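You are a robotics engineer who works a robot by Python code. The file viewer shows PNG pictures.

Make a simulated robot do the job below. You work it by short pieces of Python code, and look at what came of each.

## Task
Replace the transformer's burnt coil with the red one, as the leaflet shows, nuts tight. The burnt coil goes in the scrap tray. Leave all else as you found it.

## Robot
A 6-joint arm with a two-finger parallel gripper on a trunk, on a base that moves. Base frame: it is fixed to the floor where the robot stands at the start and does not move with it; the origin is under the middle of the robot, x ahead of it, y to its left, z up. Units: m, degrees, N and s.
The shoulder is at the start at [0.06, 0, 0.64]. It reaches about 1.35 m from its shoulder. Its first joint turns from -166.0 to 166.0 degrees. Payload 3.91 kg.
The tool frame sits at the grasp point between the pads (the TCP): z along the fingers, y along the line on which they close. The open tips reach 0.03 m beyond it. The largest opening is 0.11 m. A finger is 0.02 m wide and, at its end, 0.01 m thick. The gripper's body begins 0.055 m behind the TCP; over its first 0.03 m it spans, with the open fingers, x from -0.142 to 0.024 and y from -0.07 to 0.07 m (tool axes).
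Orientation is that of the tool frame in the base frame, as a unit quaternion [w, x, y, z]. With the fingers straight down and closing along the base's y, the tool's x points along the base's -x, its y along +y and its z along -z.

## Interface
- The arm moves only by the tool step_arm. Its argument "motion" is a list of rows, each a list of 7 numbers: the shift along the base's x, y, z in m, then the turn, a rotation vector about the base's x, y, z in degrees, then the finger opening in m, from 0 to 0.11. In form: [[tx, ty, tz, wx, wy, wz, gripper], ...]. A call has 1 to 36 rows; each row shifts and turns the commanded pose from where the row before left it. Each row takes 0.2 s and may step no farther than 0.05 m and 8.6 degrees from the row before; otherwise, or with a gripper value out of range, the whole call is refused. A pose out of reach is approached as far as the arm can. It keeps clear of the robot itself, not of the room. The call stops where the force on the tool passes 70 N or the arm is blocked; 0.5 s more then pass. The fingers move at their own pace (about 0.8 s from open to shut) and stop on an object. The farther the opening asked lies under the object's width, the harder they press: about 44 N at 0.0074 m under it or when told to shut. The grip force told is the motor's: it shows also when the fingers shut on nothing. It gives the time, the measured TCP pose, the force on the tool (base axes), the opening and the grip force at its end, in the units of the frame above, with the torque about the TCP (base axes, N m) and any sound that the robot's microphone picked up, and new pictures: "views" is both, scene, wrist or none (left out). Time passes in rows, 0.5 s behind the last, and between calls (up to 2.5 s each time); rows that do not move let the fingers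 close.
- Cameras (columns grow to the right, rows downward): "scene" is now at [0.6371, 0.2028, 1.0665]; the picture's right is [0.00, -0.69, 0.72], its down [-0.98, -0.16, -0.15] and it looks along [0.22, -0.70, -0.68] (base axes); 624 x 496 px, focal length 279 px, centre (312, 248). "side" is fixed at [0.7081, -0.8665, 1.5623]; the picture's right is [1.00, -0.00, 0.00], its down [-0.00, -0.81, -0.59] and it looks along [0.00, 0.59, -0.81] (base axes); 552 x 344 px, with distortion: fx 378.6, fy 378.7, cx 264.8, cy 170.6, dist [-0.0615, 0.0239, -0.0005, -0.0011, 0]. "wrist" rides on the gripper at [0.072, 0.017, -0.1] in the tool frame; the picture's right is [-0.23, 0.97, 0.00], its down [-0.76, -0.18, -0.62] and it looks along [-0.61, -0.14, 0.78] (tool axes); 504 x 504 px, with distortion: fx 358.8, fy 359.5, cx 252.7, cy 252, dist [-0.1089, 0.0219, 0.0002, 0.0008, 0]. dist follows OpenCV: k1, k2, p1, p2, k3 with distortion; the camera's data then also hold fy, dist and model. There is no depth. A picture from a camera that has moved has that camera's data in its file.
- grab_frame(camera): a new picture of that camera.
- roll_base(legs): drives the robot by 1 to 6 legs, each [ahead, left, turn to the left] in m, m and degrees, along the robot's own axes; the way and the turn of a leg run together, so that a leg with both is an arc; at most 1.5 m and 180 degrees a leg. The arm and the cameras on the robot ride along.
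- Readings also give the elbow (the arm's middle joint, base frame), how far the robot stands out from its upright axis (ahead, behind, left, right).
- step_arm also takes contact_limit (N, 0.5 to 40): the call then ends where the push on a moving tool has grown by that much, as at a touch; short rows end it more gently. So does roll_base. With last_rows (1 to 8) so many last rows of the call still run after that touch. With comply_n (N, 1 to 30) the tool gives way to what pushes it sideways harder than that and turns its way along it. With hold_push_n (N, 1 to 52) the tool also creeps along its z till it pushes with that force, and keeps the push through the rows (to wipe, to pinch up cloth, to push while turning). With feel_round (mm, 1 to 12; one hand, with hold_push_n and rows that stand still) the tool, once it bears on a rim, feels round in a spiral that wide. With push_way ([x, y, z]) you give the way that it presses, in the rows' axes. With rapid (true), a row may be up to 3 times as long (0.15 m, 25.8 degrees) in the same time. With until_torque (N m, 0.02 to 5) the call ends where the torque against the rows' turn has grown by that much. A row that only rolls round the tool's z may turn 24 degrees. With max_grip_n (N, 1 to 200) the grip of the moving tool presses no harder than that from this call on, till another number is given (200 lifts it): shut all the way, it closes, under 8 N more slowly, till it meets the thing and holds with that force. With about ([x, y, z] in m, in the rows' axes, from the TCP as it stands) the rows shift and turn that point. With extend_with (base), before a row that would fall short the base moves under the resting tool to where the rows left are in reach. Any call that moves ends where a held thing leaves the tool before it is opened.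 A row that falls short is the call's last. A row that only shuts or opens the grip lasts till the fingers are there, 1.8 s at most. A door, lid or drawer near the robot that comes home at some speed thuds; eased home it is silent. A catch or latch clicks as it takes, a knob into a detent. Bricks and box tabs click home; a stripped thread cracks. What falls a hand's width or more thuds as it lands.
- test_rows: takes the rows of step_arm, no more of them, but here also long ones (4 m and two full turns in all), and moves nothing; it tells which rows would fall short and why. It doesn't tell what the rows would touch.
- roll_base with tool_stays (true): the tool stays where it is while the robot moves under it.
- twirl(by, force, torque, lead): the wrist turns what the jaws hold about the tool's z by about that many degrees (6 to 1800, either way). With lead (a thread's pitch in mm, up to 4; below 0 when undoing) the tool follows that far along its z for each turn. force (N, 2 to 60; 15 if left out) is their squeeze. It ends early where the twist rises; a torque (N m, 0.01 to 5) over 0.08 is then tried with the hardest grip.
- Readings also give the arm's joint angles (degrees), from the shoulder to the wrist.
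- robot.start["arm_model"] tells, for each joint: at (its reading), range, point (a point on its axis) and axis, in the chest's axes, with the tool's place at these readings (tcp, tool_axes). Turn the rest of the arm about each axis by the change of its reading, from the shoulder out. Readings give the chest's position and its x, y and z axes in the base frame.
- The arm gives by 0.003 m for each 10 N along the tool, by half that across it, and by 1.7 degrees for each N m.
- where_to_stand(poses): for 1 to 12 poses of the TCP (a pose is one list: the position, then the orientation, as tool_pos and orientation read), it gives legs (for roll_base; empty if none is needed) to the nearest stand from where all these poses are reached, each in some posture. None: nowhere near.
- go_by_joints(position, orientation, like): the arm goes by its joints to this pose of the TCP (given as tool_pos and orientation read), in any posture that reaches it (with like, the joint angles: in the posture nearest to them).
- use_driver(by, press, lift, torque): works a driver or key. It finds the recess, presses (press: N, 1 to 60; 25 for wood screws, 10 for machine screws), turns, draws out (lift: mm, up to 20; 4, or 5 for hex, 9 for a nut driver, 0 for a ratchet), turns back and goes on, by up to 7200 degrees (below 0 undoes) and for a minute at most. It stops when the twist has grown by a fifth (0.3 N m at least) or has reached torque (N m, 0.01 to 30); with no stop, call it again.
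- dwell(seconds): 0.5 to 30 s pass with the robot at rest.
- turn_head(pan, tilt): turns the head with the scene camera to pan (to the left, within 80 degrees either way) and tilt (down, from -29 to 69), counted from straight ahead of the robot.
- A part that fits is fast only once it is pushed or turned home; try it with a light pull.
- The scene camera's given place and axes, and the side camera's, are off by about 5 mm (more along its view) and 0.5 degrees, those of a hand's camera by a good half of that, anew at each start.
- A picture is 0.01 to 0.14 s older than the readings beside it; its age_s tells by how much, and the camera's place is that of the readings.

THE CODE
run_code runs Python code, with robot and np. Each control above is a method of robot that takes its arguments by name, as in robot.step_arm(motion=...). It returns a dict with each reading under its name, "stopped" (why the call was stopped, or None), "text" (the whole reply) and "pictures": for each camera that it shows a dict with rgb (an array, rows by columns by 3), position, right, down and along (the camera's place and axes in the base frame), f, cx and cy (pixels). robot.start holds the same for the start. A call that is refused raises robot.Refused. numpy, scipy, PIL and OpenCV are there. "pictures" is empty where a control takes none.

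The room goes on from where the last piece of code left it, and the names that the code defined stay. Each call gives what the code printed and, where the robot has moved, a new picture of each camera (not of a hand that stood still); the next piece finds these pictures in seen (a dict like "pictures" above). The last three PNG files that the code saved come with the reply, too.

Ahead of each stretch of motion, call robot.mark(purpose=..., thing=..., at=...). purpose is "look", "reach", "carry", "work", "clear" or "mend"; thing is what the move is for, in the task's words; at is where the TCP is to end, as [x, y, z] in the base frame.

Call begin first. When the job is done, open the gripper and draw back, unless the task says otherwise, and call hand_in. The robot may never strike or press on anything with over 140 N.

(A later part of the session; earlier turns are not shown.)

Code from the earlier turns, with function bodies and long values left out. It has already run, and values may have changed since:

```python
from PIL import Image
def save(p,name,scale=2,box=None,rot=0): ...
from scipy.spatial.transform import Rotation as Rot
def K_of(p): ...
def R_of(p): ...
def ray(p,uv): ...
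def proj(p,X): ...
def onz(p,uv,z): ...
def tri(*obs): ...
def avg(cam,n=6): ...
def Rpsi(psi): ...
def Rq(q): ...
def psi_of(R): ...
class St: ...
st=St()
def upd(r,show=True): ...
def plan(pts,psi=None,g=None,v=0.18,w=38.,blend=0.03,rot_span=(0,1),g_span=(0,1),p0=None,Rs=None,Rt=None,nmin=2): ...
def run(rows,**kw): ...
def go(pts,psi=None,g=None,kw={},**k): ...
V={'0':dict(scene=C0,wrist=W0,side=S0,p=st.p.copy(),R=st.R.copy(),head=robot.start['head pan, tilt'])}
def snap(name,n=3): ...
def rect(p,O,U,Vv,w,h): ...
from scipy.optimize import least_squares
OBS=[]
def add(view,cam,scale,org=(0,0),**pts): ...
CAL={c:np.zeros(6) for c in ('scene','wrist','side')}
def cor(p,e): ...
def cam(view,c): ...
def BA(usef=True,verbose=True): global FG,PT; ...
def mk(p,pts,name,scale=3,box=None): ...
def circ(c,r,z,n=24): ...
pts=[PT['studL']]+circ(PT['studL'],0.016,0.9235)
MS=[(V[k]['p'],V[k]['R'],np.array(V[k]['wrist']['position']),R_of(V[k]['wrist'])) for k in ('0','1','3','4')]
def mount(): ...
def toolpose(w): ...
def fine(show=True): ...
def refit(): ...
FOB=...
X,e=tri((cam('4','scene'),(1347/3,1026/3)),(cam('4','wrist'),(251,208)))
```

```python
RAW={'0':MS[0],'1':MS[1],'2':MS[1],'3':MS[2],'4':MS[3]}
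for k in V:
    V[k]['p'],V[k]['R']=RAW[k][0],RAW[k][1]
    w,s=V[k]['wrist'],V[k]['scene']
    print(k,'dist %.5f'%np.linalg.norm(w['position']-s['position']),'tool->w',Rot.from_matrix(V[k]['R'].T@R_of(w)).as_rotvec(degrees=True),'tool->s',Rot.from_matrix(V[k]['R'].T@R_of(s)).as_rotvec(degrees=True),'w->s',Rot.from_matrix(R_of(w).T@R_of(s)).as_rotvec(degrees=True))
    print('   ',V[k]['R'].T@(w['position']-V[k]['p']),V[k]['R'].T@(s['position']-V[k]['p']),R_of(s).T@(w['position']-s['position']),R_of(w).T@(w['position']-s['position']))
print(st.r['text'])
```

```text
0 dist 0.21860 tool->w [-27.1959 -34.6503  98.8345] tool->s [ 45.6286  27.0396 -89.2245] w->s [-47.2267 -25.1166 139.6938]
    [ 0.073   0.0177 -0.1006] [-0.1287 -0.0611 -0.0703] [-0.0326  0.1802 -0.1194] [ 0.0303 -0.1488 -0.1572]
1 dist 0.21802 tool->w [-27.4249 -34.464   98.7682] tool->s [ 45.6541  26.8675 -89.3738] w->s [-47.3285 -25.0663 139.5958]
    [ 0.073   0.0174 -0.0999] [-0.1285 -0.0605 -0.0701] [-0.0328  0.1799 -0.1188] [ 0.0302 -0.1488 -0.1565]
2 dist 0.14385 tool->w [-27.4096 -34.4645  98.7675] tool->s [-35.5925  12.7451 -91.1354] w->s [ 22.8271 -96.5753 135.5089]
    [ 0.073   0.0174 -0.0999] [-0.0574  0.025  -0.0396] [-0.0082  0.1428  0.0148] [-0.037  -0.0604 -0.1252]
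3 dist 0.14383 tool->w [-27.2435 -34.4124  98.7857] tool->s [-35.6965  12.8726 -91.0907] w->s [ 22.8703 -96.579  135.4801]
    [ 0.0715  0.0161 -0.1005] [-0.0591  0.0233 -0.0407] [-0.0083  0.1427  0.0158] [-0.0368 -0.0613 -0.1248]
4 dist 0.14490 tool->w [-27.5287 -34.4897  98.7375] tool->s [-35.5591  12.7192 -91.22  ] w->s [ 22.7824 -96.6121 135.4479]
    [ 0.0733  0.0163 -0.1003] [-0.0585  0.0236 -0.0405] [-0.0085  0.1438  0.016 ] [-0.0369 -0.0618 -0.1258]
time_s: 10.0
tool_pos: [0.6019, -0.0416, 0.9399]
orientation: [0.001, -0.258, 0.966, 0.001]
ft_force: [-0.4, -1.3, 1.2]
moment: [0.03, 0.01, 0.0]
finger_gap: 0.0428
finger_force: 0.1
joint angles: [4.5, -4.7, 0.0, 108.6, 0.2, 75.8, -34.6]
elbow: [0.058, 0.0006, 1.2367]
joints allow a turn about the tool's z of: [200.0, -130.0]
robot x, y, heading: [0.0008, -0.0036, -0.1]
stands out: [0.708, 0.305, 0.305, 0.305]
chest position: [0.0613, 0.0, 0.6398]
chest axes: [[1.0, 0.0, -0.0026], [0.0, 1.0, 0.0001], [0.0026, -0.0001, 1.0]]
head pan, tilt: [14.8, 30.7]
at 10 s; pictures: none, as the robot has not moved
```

```python
def sample(p,R,w,s): return dict(p=np.array(p),R=R,wrist=(np.array(w['position']),R_of(w)),scene=(np.array(s['position']),R_of(s)))
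SA=[sample(V[k]['p'],V[k]['R'],V[k]['wrist'],V[k]['scene']) for k in '01']
SB=[sample(V[k]['p'],V[k]['R'],V[k]['wrist'],V[k]['scene']) for k in '234']
for k,s_ in zip('01234',SA+SB): V[k]['smp']=s_; V[k]['hd']='A' if k in '01' else 'B'
def nom(S,c): return np.mean([s['R'].T@(s[c][0]-s['p']) for s in S],0),Rot.from_matrix([s['R'].T@s[c][1] for s in S]).mean().as_matrix()
def noms(): return {'wrist':nom(SA+SB[1:],'wrist'),'A':nom(SA,'scene'),'B':nom(SB,'scene')}
def fuse(s,hd='B',N=None):
    N=N or noms()
    R=Rot.from_matrix([s['R'],s['wrist'][1]@N['wrist'][1].T,s['scene'][1]@N[hd][1].T]).mean().as_matrix()
    return np.mean([s['p'],s['wrist'][0]-R@N['wrist'][0],s['scene'][0]-R@N[hd][0]],0),R
def fine(show=True,w=None,s=None):
    w=w or robot.grab_frame(camera='wrist')['pictures']['wrist']; s=s or robot.grab_frame(camera='scene')['pictures']['scene']
    m=sample(st.r['tool_pos'],Rq(st.r['orientation']),w,s)
    if np.linalg.norm(m['p']-SB[-1]['p'])>1e-6: SB.append(m)
    st.p,st.R=fuse(m); st.smp=m
    if show: print('   fine',st.p,'psi %.2f'%psi_of(st.R),st.R[:,2])
def snap(name,n=2):
    v=dict(scene=avg('scene',n),wrist=avg('wrist',n),side=avg('side',n),gap=st.r['finger_gap'],hd='B')
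    fine(True,v['wrist'],v['scene']); v.update(smp=st.smp,p=st.p.copy(),R=st.R.copy()); V[name]=v; return v
def mkcam(p,pos,R):
    q=dict(p); q['position']=pos; q['right'],q['down'],q['along']=R.T; return q
MT={}
def cam(view,c):
    v=V[view]
    if c=='side': return mkcam(v[c],*MT['side'])
    m=MT['wrist' if c=='wrist' else v['hd']]; return mkcam(v[c],v['p']+v['R']@m[0],v['R']@m[1])
def tcam(view,c):
    v=V[view]; m=MT['wrist' if c=='wrist' else v['hd']]; return mkcam(v[c],*m)
def BA(verbose=True):
    global PT,FG
    N=noms()
    names=sorted({o[2] for o in OBS if sum(q[2]==o[2] for q in OBS)>1})
    X0=np.array([tri(*[(V[o[0]][o[1]],o[3]) for o in OBS if o[2]==n])[0] for n in names])
    ob=[o for o in OBS if o[2] in names]
    keys=sorted({(o[0],o[1]) for o in ob}); vs=sorted({k[0] for k in keys if k[1]!='side'})
    T0={k:fuse(V[k]['smp'],V[k]['hd'],N) for k in vs}
    side=(np.mean([V[k]['side']['position'] for k in V],0),Rot.from_matrix([R_of(V[k]['side']) for k in V]).mean().as_matrix())
    sig=np.r_[[.004,.004,.007],[.008]*3,[.0025,.0025,.008],[.005]*3,[.004,.004,.007],[.008]*3,[.0005]*3,[.0015]*3,np.tile(np.r_[[.0003]*3,[.001]*3],len(vs))]
    n0=len(sig)
    def ap(m,e): return m[0]+m[1]@e[:3],m[1]@Rot.from_rotvec(e[3:]).as_matrix()
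    IDX={k:[i for i,o in enumerate(ob) if (o[0],o[1])==k] for k in keys}
    PI={k:[names.index(ob[i][2]) for i in IDX[k]] for k in keys}; UV=np.array([o[3] for o in ob])
    def unpack(x):
        M={'A':ap(N['A'],x[:6]+x[18:24]),'B':ap(N['B'],x[:6]),'wrist':ap(N['wrist'],x[6:12]),'side':ap(side,x[12:18])}
        T={k:ap(T0[k],x[24+6*i:30+6*i]) for i,k in enumerate(vs)}
        return M,T
    def res(x):
        M,T=unpack(x); fg=x[n0:n0+3]; X=x[n0+3:].reshape(-1,3); out=np.zeros((len(ob),2))
        for k in keys:
            v=V[k[0]]
            if k[1]=='side': c=mkcam(v['side'],*M['side'])
            else:
                m=M['wrist' if k[1]=='wrist' else v['hd']]; t=T[k[0]]; c=mkcam(v[k[1]],t[0]+t[1]@m[0],t[1]@m[1])
            out[IDX[k]]=proj(c,X[PI[k]])-UV[IDX[k]]
        fo=[proj(mkcam(V[vw][c],*M['wrist' if c=='wrist' else V[vw]['hd']]),[sx*fg[0],sy*(V[vw]['gap']/2+fg[1]),fg[2]])[0]-np.array(uv)/3 for vw,c,sx,sy,uv in FOB]
        return np.r_[out.ravel()/0.5,np.ravel(fo)/1.3,x[:n0]/sig,(fg-[.01,0,.03])/.002]
    s=least_squares(res,np.r_[np.zeros(n0),.01,0,.03,X0.ravel()],loss='soft_l1',f_scale=1.5,x_scale=0.001,max_nfev=25)
    x=s.x; M,T=unpack(x); MT.update(M); FG=x[n0:n0+3]
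    for k in vs: V[k]['p'],V[k]['R']=T[k]
    PT=dict(zip(names,x[n0+3:].reshape(-1,3)))
    sd=np.sqrt(np.diag(np.linalg.inv(s.jac.T@s.jac)))
    for i,c in enumerate(['scene','wrist','side']): print(c,x[6*i:6*i+3]*1000,np.degrees(x[6*i+3:6*i+6]),'sd',sd[6*i:6*i+3]*1000)
    print('finger',FG,'mounts',M['wrist'][0],M['B'][0])
    rr=s.fun[:2*len(ob)].reshape(-1,2)*0.5; print('rms',np.sqrt((rr**2).mean()),'finger res',np.round(s.fun[2*len(ob):2*len(ob)+2*len(FOB)]*1.3,1))
    for o,q in zip(ob,rr):
        if np.linalg.norm(q)>1.3: print('  big',o[:3],q)
    for i,n in enumerate(names):
        if verbose is True or (verbose and any(n.startswith(a) for a in verbose)): print(n,PT[n],np.round(sd[n0+3+3*i:n0+6+3*i]*1000,1))
BA(); fine(); print(V['4']['p'])
def ttri(view,us,uw): return tri((tcam(view,'scene'),us),(tcam(view,'wrist'),uw))
print('stud in tool',ttri('4',(449,342),(251,208)),'nut hole',ttri('4',(450,344),(251.1,208.5)))
```

```text
scene [ 1.6594  1.9505 -0.2467] [ 0.101   0.1227 -0.1329] sd [0.3029 0.4536 0.6284]
wrist [  0.3926   2.8349 -11.4882] [ 0.1503 -0.0414  0.0501] sd [0.3232 0.5625 0.6984]
side [-4.5631  1.0112  8.1069] [-0.2498  0.6187  0.2966] sd [2.8551 2.8671 3.7808]
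finger [0.0095 0.0009 0.0277] mounts [ 0.0774  0.0184 -0.1111] [-0.0568  0.022  -0.041 ]
rms 0.29007642134526845 finger res [-1.1  0.5  2.8  0.2  0.5  0.5  0.2 -0.1 -0.5 -0.4  0.5 -0.6  0.2 -0.4
 -0.1  1.3 -0.   1.4  2.  -1.9  2.2 -3.2 -0.2  0.5 -2.2  0.2 -0.9  0.3
  0.4  0.6 -0.8 -1.   0.7  0.2]
BBFL [ 0.6261 -0.0649  0.8089] [0.4 0.8 1.7]
BTFL [ 0.626  -0.0639  0.8623] [0.4 0.6 1.2]
BTFR [ 0.6214 -0.1198  0.8629] [0.4 1.4 1.6]
BTNL [ 0.571  -0.0597  0.8628] [0.4 0.3 1. ]
BTNR [ 0.5667 -0.1153  0.8634] [0.4 0.5 1.1]
BarBFL [ 0.614  -0.0282  0.898 ] [0.4 0.4 1.1]
BarBNL [ 0.5902 -0.0264  0.8977] [0.3 0.3 0.8]
BarFL [ 0.6137 -0.0285  0.9066] [0.4 0.4 1. ]
BarNL [ 0.5904 -0.0264  0.9066] [0.3 0.3 0.8]
KTFR [ 0.6149 -0.2     0.8628] [0.8 1.5 1.3]
KTNL [ 0.5616 -0.1397  0.8666] [0.6 1.  2.4]
KTNR [ 0.5602 -0.1963  0.8619] [0.6 1.  1.3]
LabFL [ 0.5641 -0.0625  0.7776] [0.4 0.4 1.1]
LabNL [ 0.5476 -0.0611  0.778 ] [0.4 0.4 1.1]
LabNR [ 0.5365 -0.1904  0.7793] [0.6 1.1 1.7]
PFL [ 0.655  -0.0272  0.7763] [0.5 0.5 1.4]
PNL [ 0.5488 -0.0181  0.775 ] [0.4 0.4 1. ]
PNR [ 0.5302 -0.2334  0.7764] [0.6 0.7 1.4]
RTFL [0.6316 0.2533 0.8182] [0.7 0.6 1.2]
RTFR [0.6267 0.1979 0.8174] [0.5 0.6 1.3]
RTNL [0.5777 0.2587 0.819 ] [0.6 0.6 1.2]
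RTNR [0.5715 0.2039 0.8184] [0.7 0.6 1.3]
YT [ 0.9194 -0.2156  0.8187] [1.3 1.  1.3]
blackw [0.6636 0.2443 0.7636] [1.5 3.7 3.7]
bluew [0.7804 0.2312 0.7677] [2.2 3.1 2.9]
foot [ 0.7272 -0.277   0.7651] [1.1 1.6 1.6]
foot2 [0.8453 0.1495 0.7651] [1.5 0.8 2. ]
leafBL [ 0.5361 -0.2647  0.7717] [0.7 0.8 1.6]
leafBR [ 0.5096 -0.682   0.7695] [1.3 2.4 2.1]
leafTL [ 0.6855 -0.2731  1.0255] [0.9 2.1 1.1]
leafTR [ 0.6597 -0.6923  1.0244] [1.4 2.3 2. ]
redw [0.7189 0.2192 0.7669] [0.7 0.7 1.3]
studL [ 0.6008 -0.0428  0.9233] [0.3 0.3 0.7]
studR [ 0.5852 -0.2167  0.924 ] [0.8 1.6 1.1]
   fine [ 0.602  -0.0419  0.94  ] psi 29.94 [ 0.0021  0.0036 -1.    ]
[ 0.6021 -0.0419  0.9402]
stud in tool (array([ 0.0016, -0.0002,  0.0169]), [0.0, 0.0]) nut hole (array([ 0.0017, -0.0002,  0.0164]), [0.0001, 0.0001])
at 10 s; pictures: none, as the robot has not moved
```

```python
d=st.R@np.array([0.0016,-0.0002,0.001])
run([[*map(float,d),0,0,0,0.038]]); fine()
robot.mark(purpose='work',thing='left nut',at=[0.6008,-0.0427,0.95])
r=upd(robot.twirl(by=-360,force=20,torque=0.8,lead=-1.5)); print(r['text'])
v=snap('5')
mk(v['scene'],[],'a.png',5,(324,200,624,440)); mk(v['wrist'],[],'b.png',5,(100,80,400,330))
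```

```text
t 11.0 pos [ 0.6007 -0.0436  0.9385] psi 29.91 z [ 0.0009  0.0044 -1.    ] F [-0.2, -0.2, -0.2] M [-0.05, -0.01, 0.01] gap 0.0378 gf 0.1 stopped None
    {"joints allow a turn about the tool's z of": [200.0, -130.0]}
   fine [ 0.6014 -0.0435  0.9388] psi 29.95 [ 0.0015  0.0044 -1.    ]
t 31.6 pos [ 0.6003 -0.0429  0.9411] psi 30.38 z [-0.0053 -0.0035 -1.    ] F [0.2, -0.1, 0.9] M [0.02, 0.03, -0.03] gap 0.0448 gf 0.0 stopped None
    {'mean force': [0.83, 0.07, -1.31], 'fingers rolled': -360.0, 'strokes': 4}
time_s: 31.6
tool_pos: [0.6003, -0.0429, 0.9411]
orientation: [-0.003, -0.262, 0.965, -0.001]
ft_force: [0.2, -0.1, 0.9]
mean force: [0.83, 0.07, -1.31]
moment: [0.02, 0.03, -0.03]
finger_gap: 0.0448
finger_force: 0.0
joint angles: [4.4, -4.7, 0.0, 108.5, -0.2, 76.4, -34.8]
elbow: [0.058, 0.0006, 1.2367]
robot x, y, heading: [0.0008, -0.0036, -0.1]
stands out: [0.707, 0.305, 0.305, 0.305]
chest position: [0.0613, 0.0, 0.6398]
chest axes: [[1.0, 0.0, -0.0026], [0.0, 1.0, 0.0001], [0.0026, -0.0001, 1.0]]
head pan, tilt: [14.8, 30.7]
fingers rolled: -360.0
strokes: 4
   fine [ 0.6004 -0.0429  0.9411] psi 30.36 [-0.006  -0.0031 -1.    ]
at 32 s; pictures: scene, wrist, side, a.png, b.png
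```

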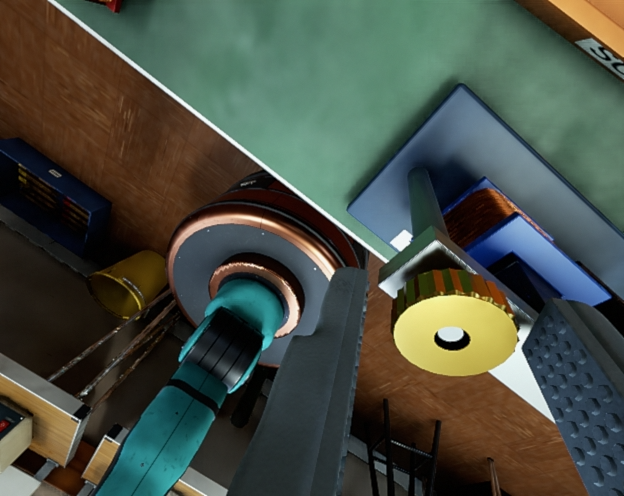

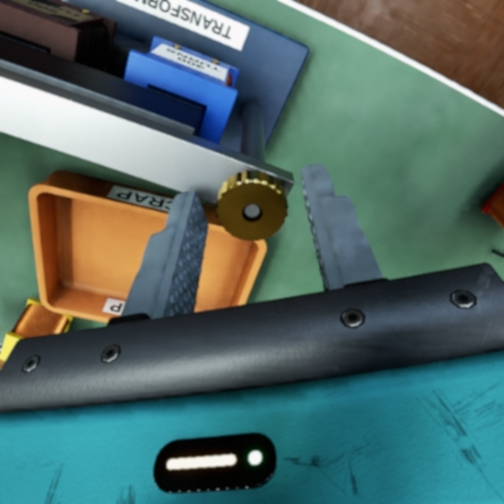

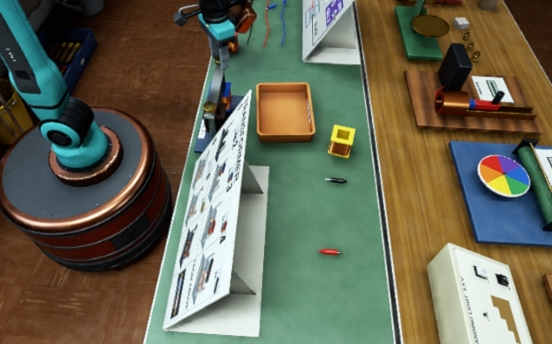

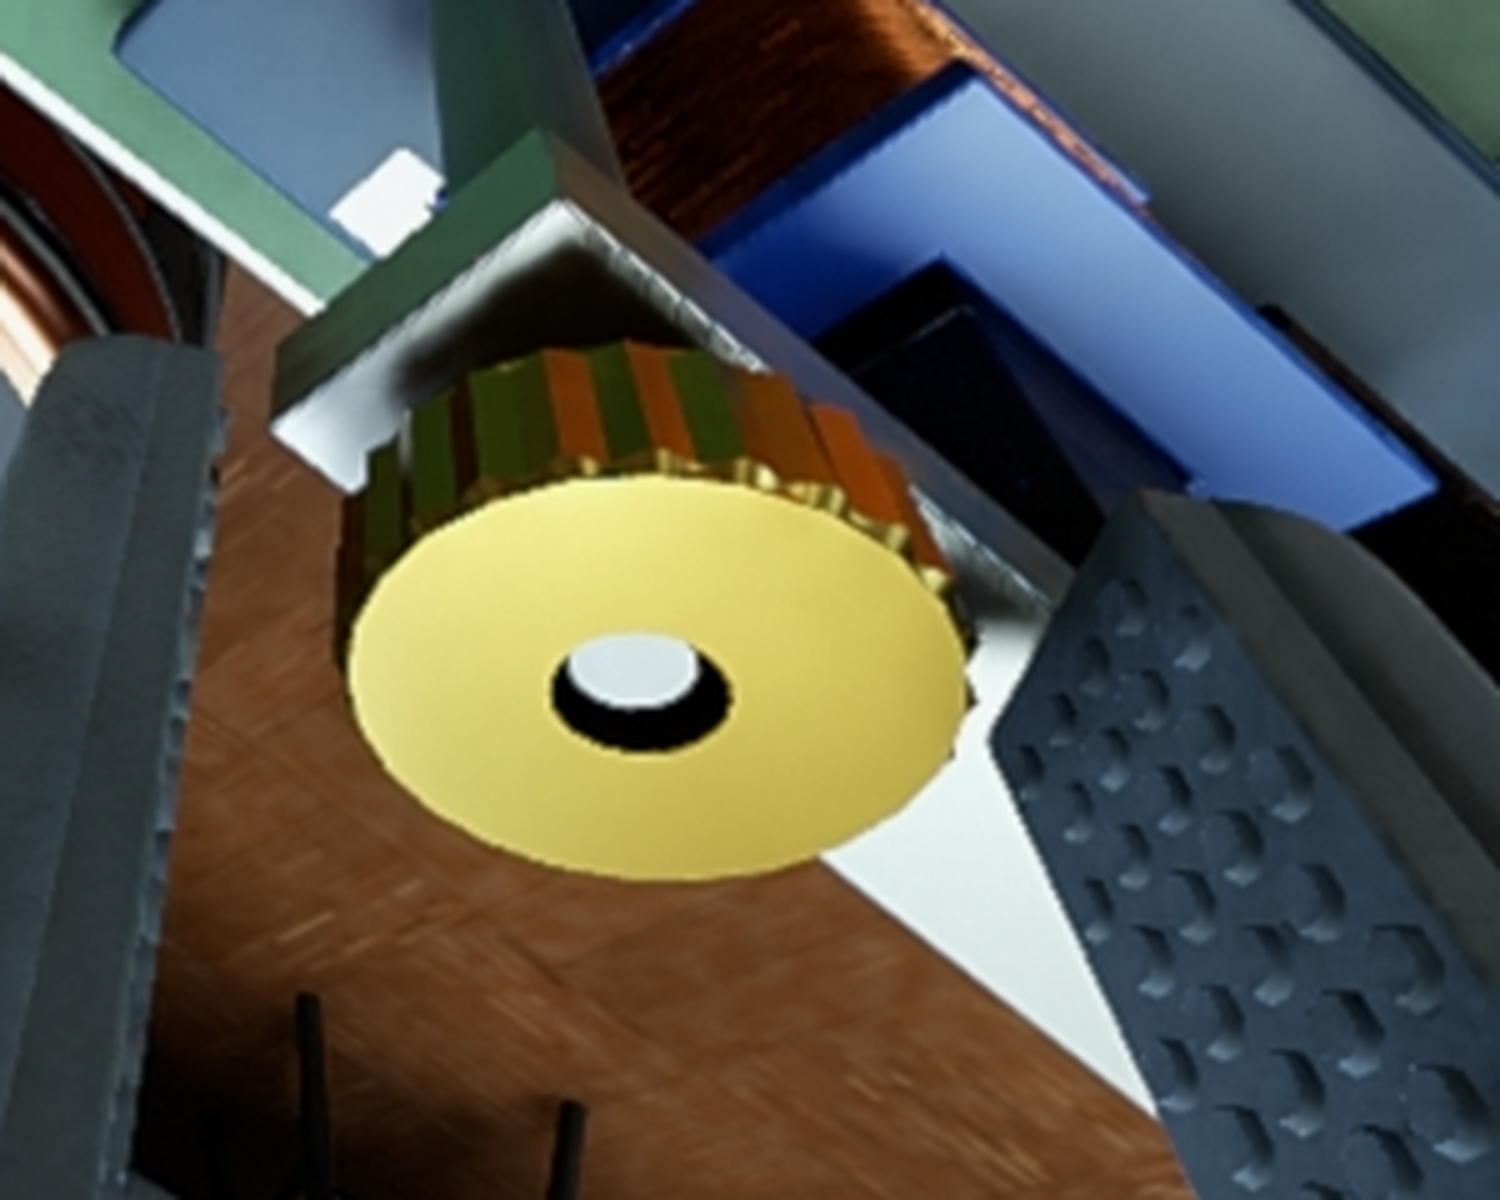

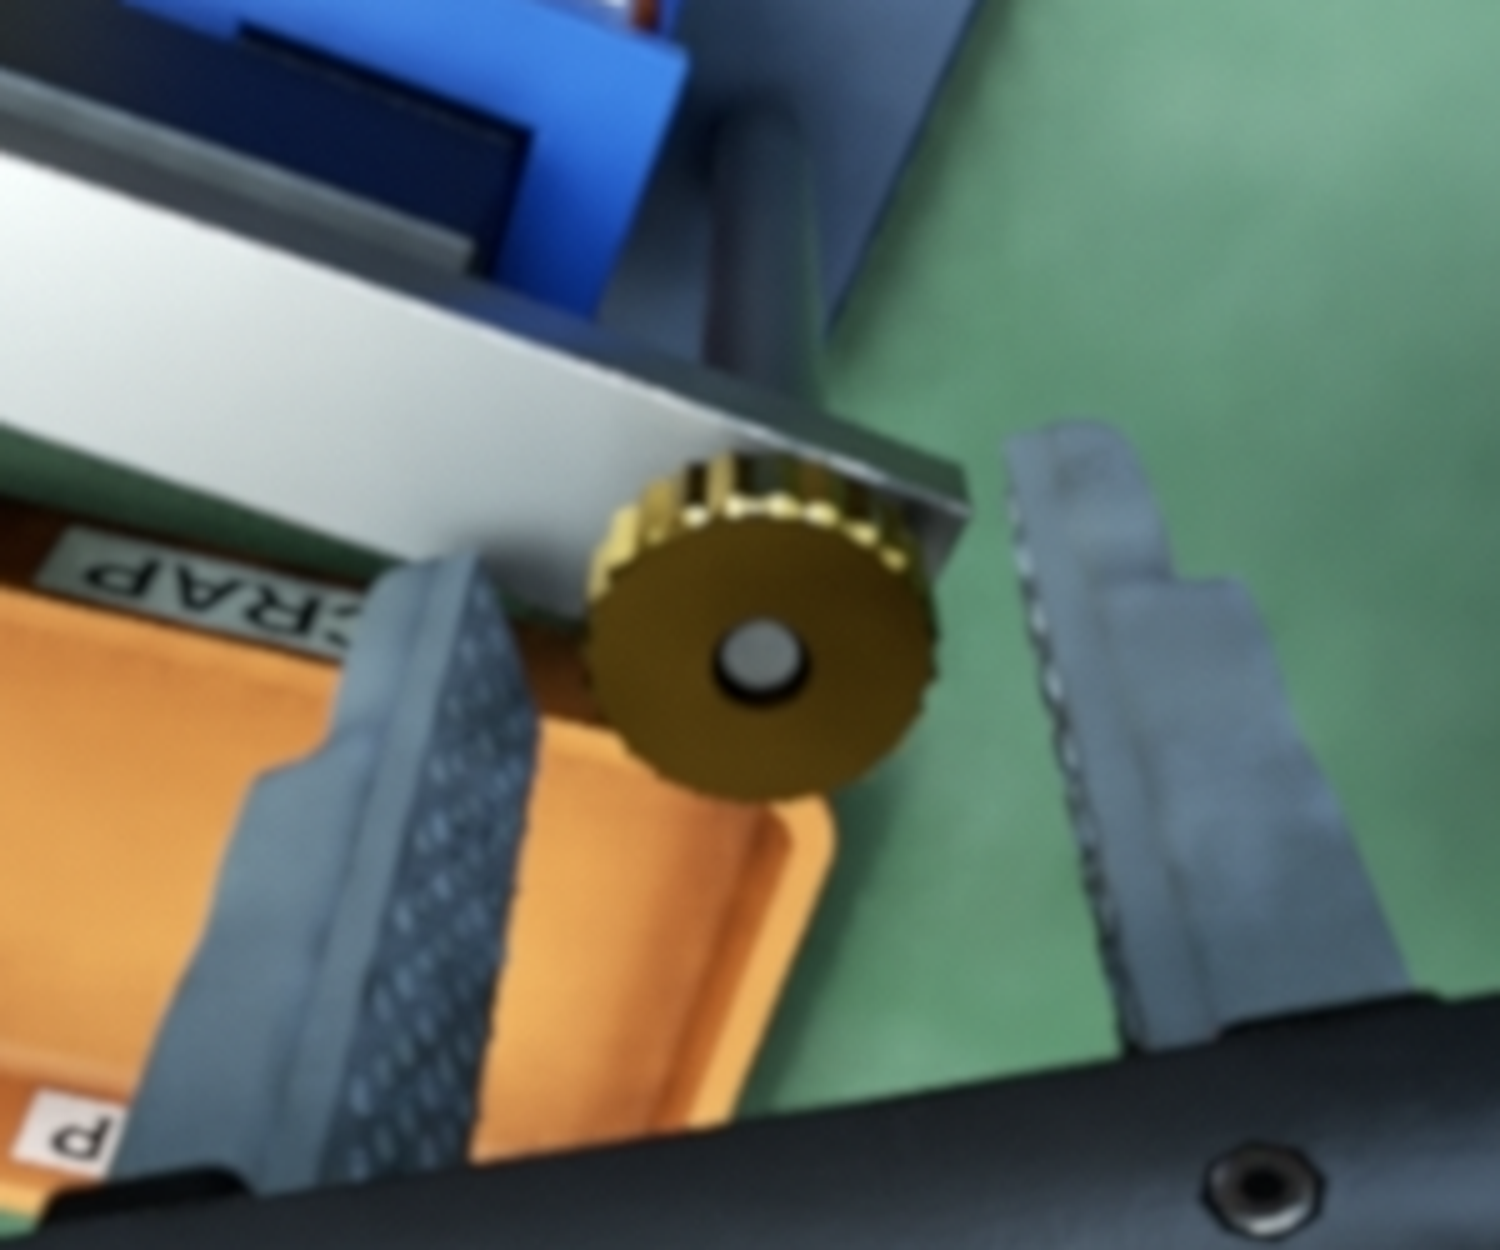

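```python
def u(xy,s,o=(0,0)): return np.array(xy)/s+np.array(o)
so,wo=(324,200),(100,80)
print('stud',ttri('5',u((633,664),5,so),u((761,654),5,wo)),'hole',ttri('5',u((642,692),5,so),u((762,662),5,wo)))
r=upd(robot.twirl(by=-1440,force=15,lead=-1.25)); print(r['text'])
v=snap('6')
mk(v['scene'],[],'a.png',5,(324,200,624,440)); mk(v['wrist'],[],'b.png',5,(100,80,400,330))
```

```text
stud (array([-0.0005, -0.0002,  0.0181]), [0.0, 0.0]) hole (array([-0.0003, -0.0002,  0.0164]), [0.0002, 0.0002])
t 86.4 pos [ 0.5991 -0.0424  0.9498] psi 140.74 z [ 0.0032  0.0031 -1.    ] F [-0.1, -0.9, 0.2] M [-0.04, -0.01, -0.01] gap 0.0275 gf 12.5 stopped it has come off its thread and is still held
    {'fingers rolled': -1190.0, 'strokes': 8}
time_s: 86.4
tool_pos: [0.5991, -0.0424, 0.9498]
orientation: [-0.002, 0.942, -0.336, 0.001]
ft_force: [-0.1, -0.9, 0.2]
moment: [-0.04, -0.01, -0.01]
finger_gap: 0.0275
finger_force: 12.5
joint angles: [4.6, -5.0, 0.0, 107.9, 0.3, 76.8, -145.5]
elbow: [0.0544, 0.0037, 1.2335]
robot x, y, heading: [0.0008, -0.0036, -0.1]
stands out: [0.669, 0.305, 0.305, 0.305]
chest position: [0.0612, 0.0, 0.6398]
chest axes: [[1.0, 0.0, -0.0026], [0.0, 1.0, 0.0001], [0.0026, -0.0001, 1.0]]
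head pan, tilt: [14.8, 30.7]
fingers rolled: -1190.0
strokes: 8
stopped: it has come off its thread and is still held
   fine [ 0.5993 -0.0421  0.9497] psi 140.75 [ 0.0031  0.0042 -1.    ]
at 86 s; pictures: scene, wrist, side, a.png, b.png
```

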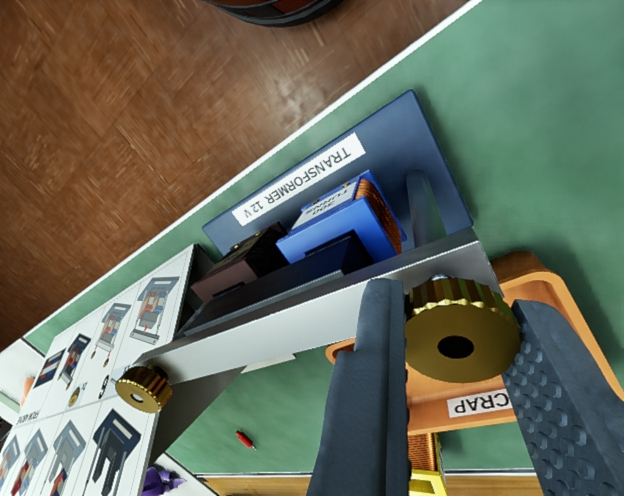

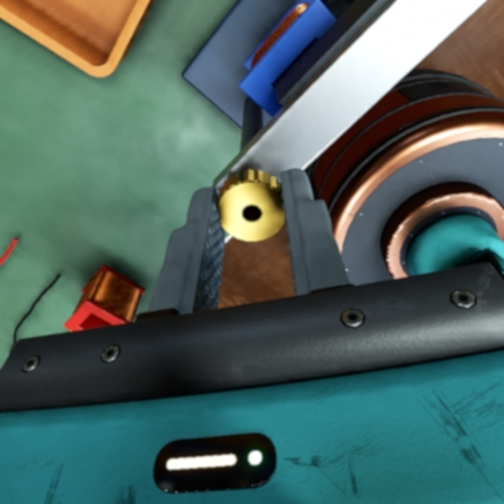

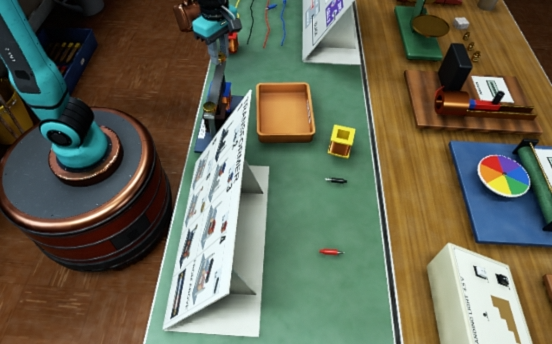

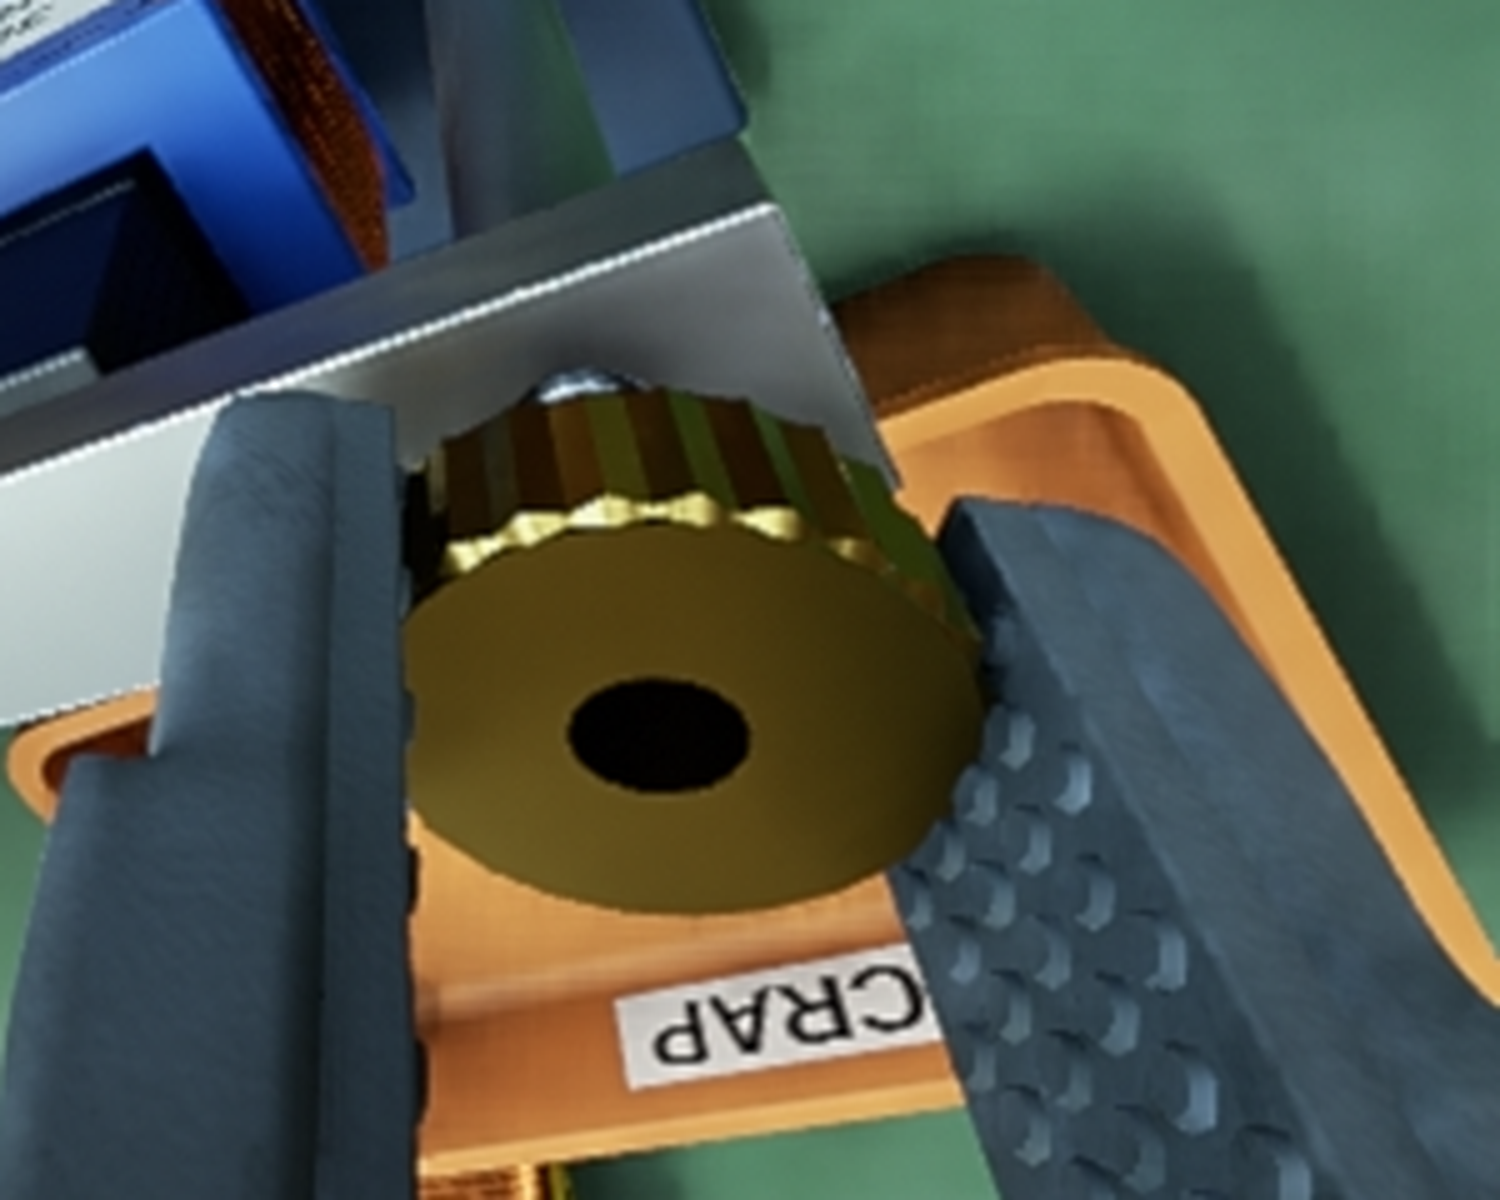

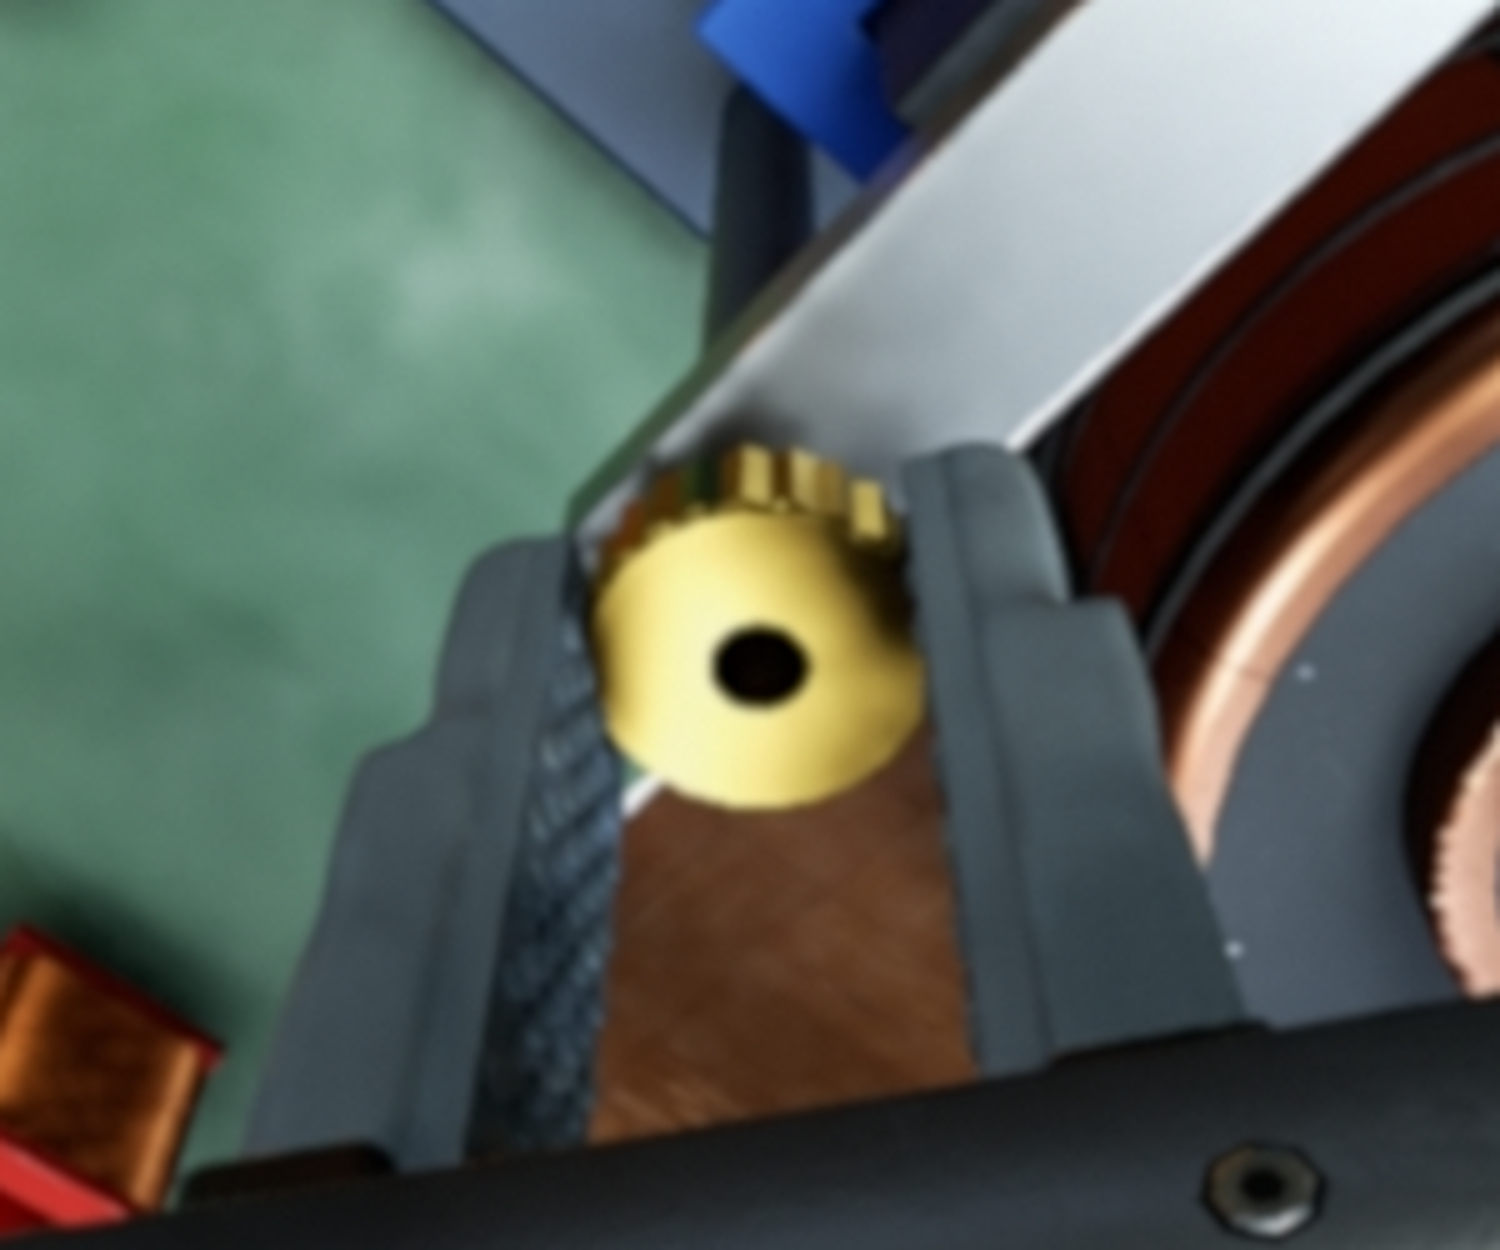

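```python
v=V['6']
mk(v['scene'],[],'a.png',3); mk(v['wrist'],[],'b.png',3)
def boxpts(p,R,lo,hi,n=8):
    P=[]
    for ax in range(3):
        o=[i for i in range(3) if i!=ax]
        for a in (lo[o[0]],hi[o[0]]):
            for b in (lo[o[1]],hi[o[1]]):
                for t in np.linspace(lo[ax],hi[ax],n):
                    q=np.zeros(3);q[ax]=t;q[o[0]]=a;q[o[1]]=b;P.append(p+R@q)
    return P
def handpts(p,R):
    s=MT['B'];w=MT['wrist']
    return boxpts(p+R@s[0],R@s[1],(-0.045,-0.0125,-0.045),(0.045,0.0125,-0.005))+boxpts(p+R@w[0],R@w[1],(-0.014,-0.014,-0.028),(0.014,0.014,0),4)+boxpts(p,R,(-.024,-.07,-.1),(.024,.07,-.055))
ims=[]
for k,bx in (('2',(120,0,220,60)),('4',(165,0,265,60)),('6',(165,0,265,60)),('3',(165,0,265,60))):
    mk(cam(k,'side'),handpts(V[k]['p'],V[k]['R']),'t.png',9,bx); ims.append(np.array(Image.open('t.png')))
import os; os.remove('t.png')
Image.fromarray(np.vstack([np.hstack(ims[:2]),np.hstack(ims[2:])])).save('c.png')
```

```text
at 86 s; pictures: a.png, b.png, c.png
```

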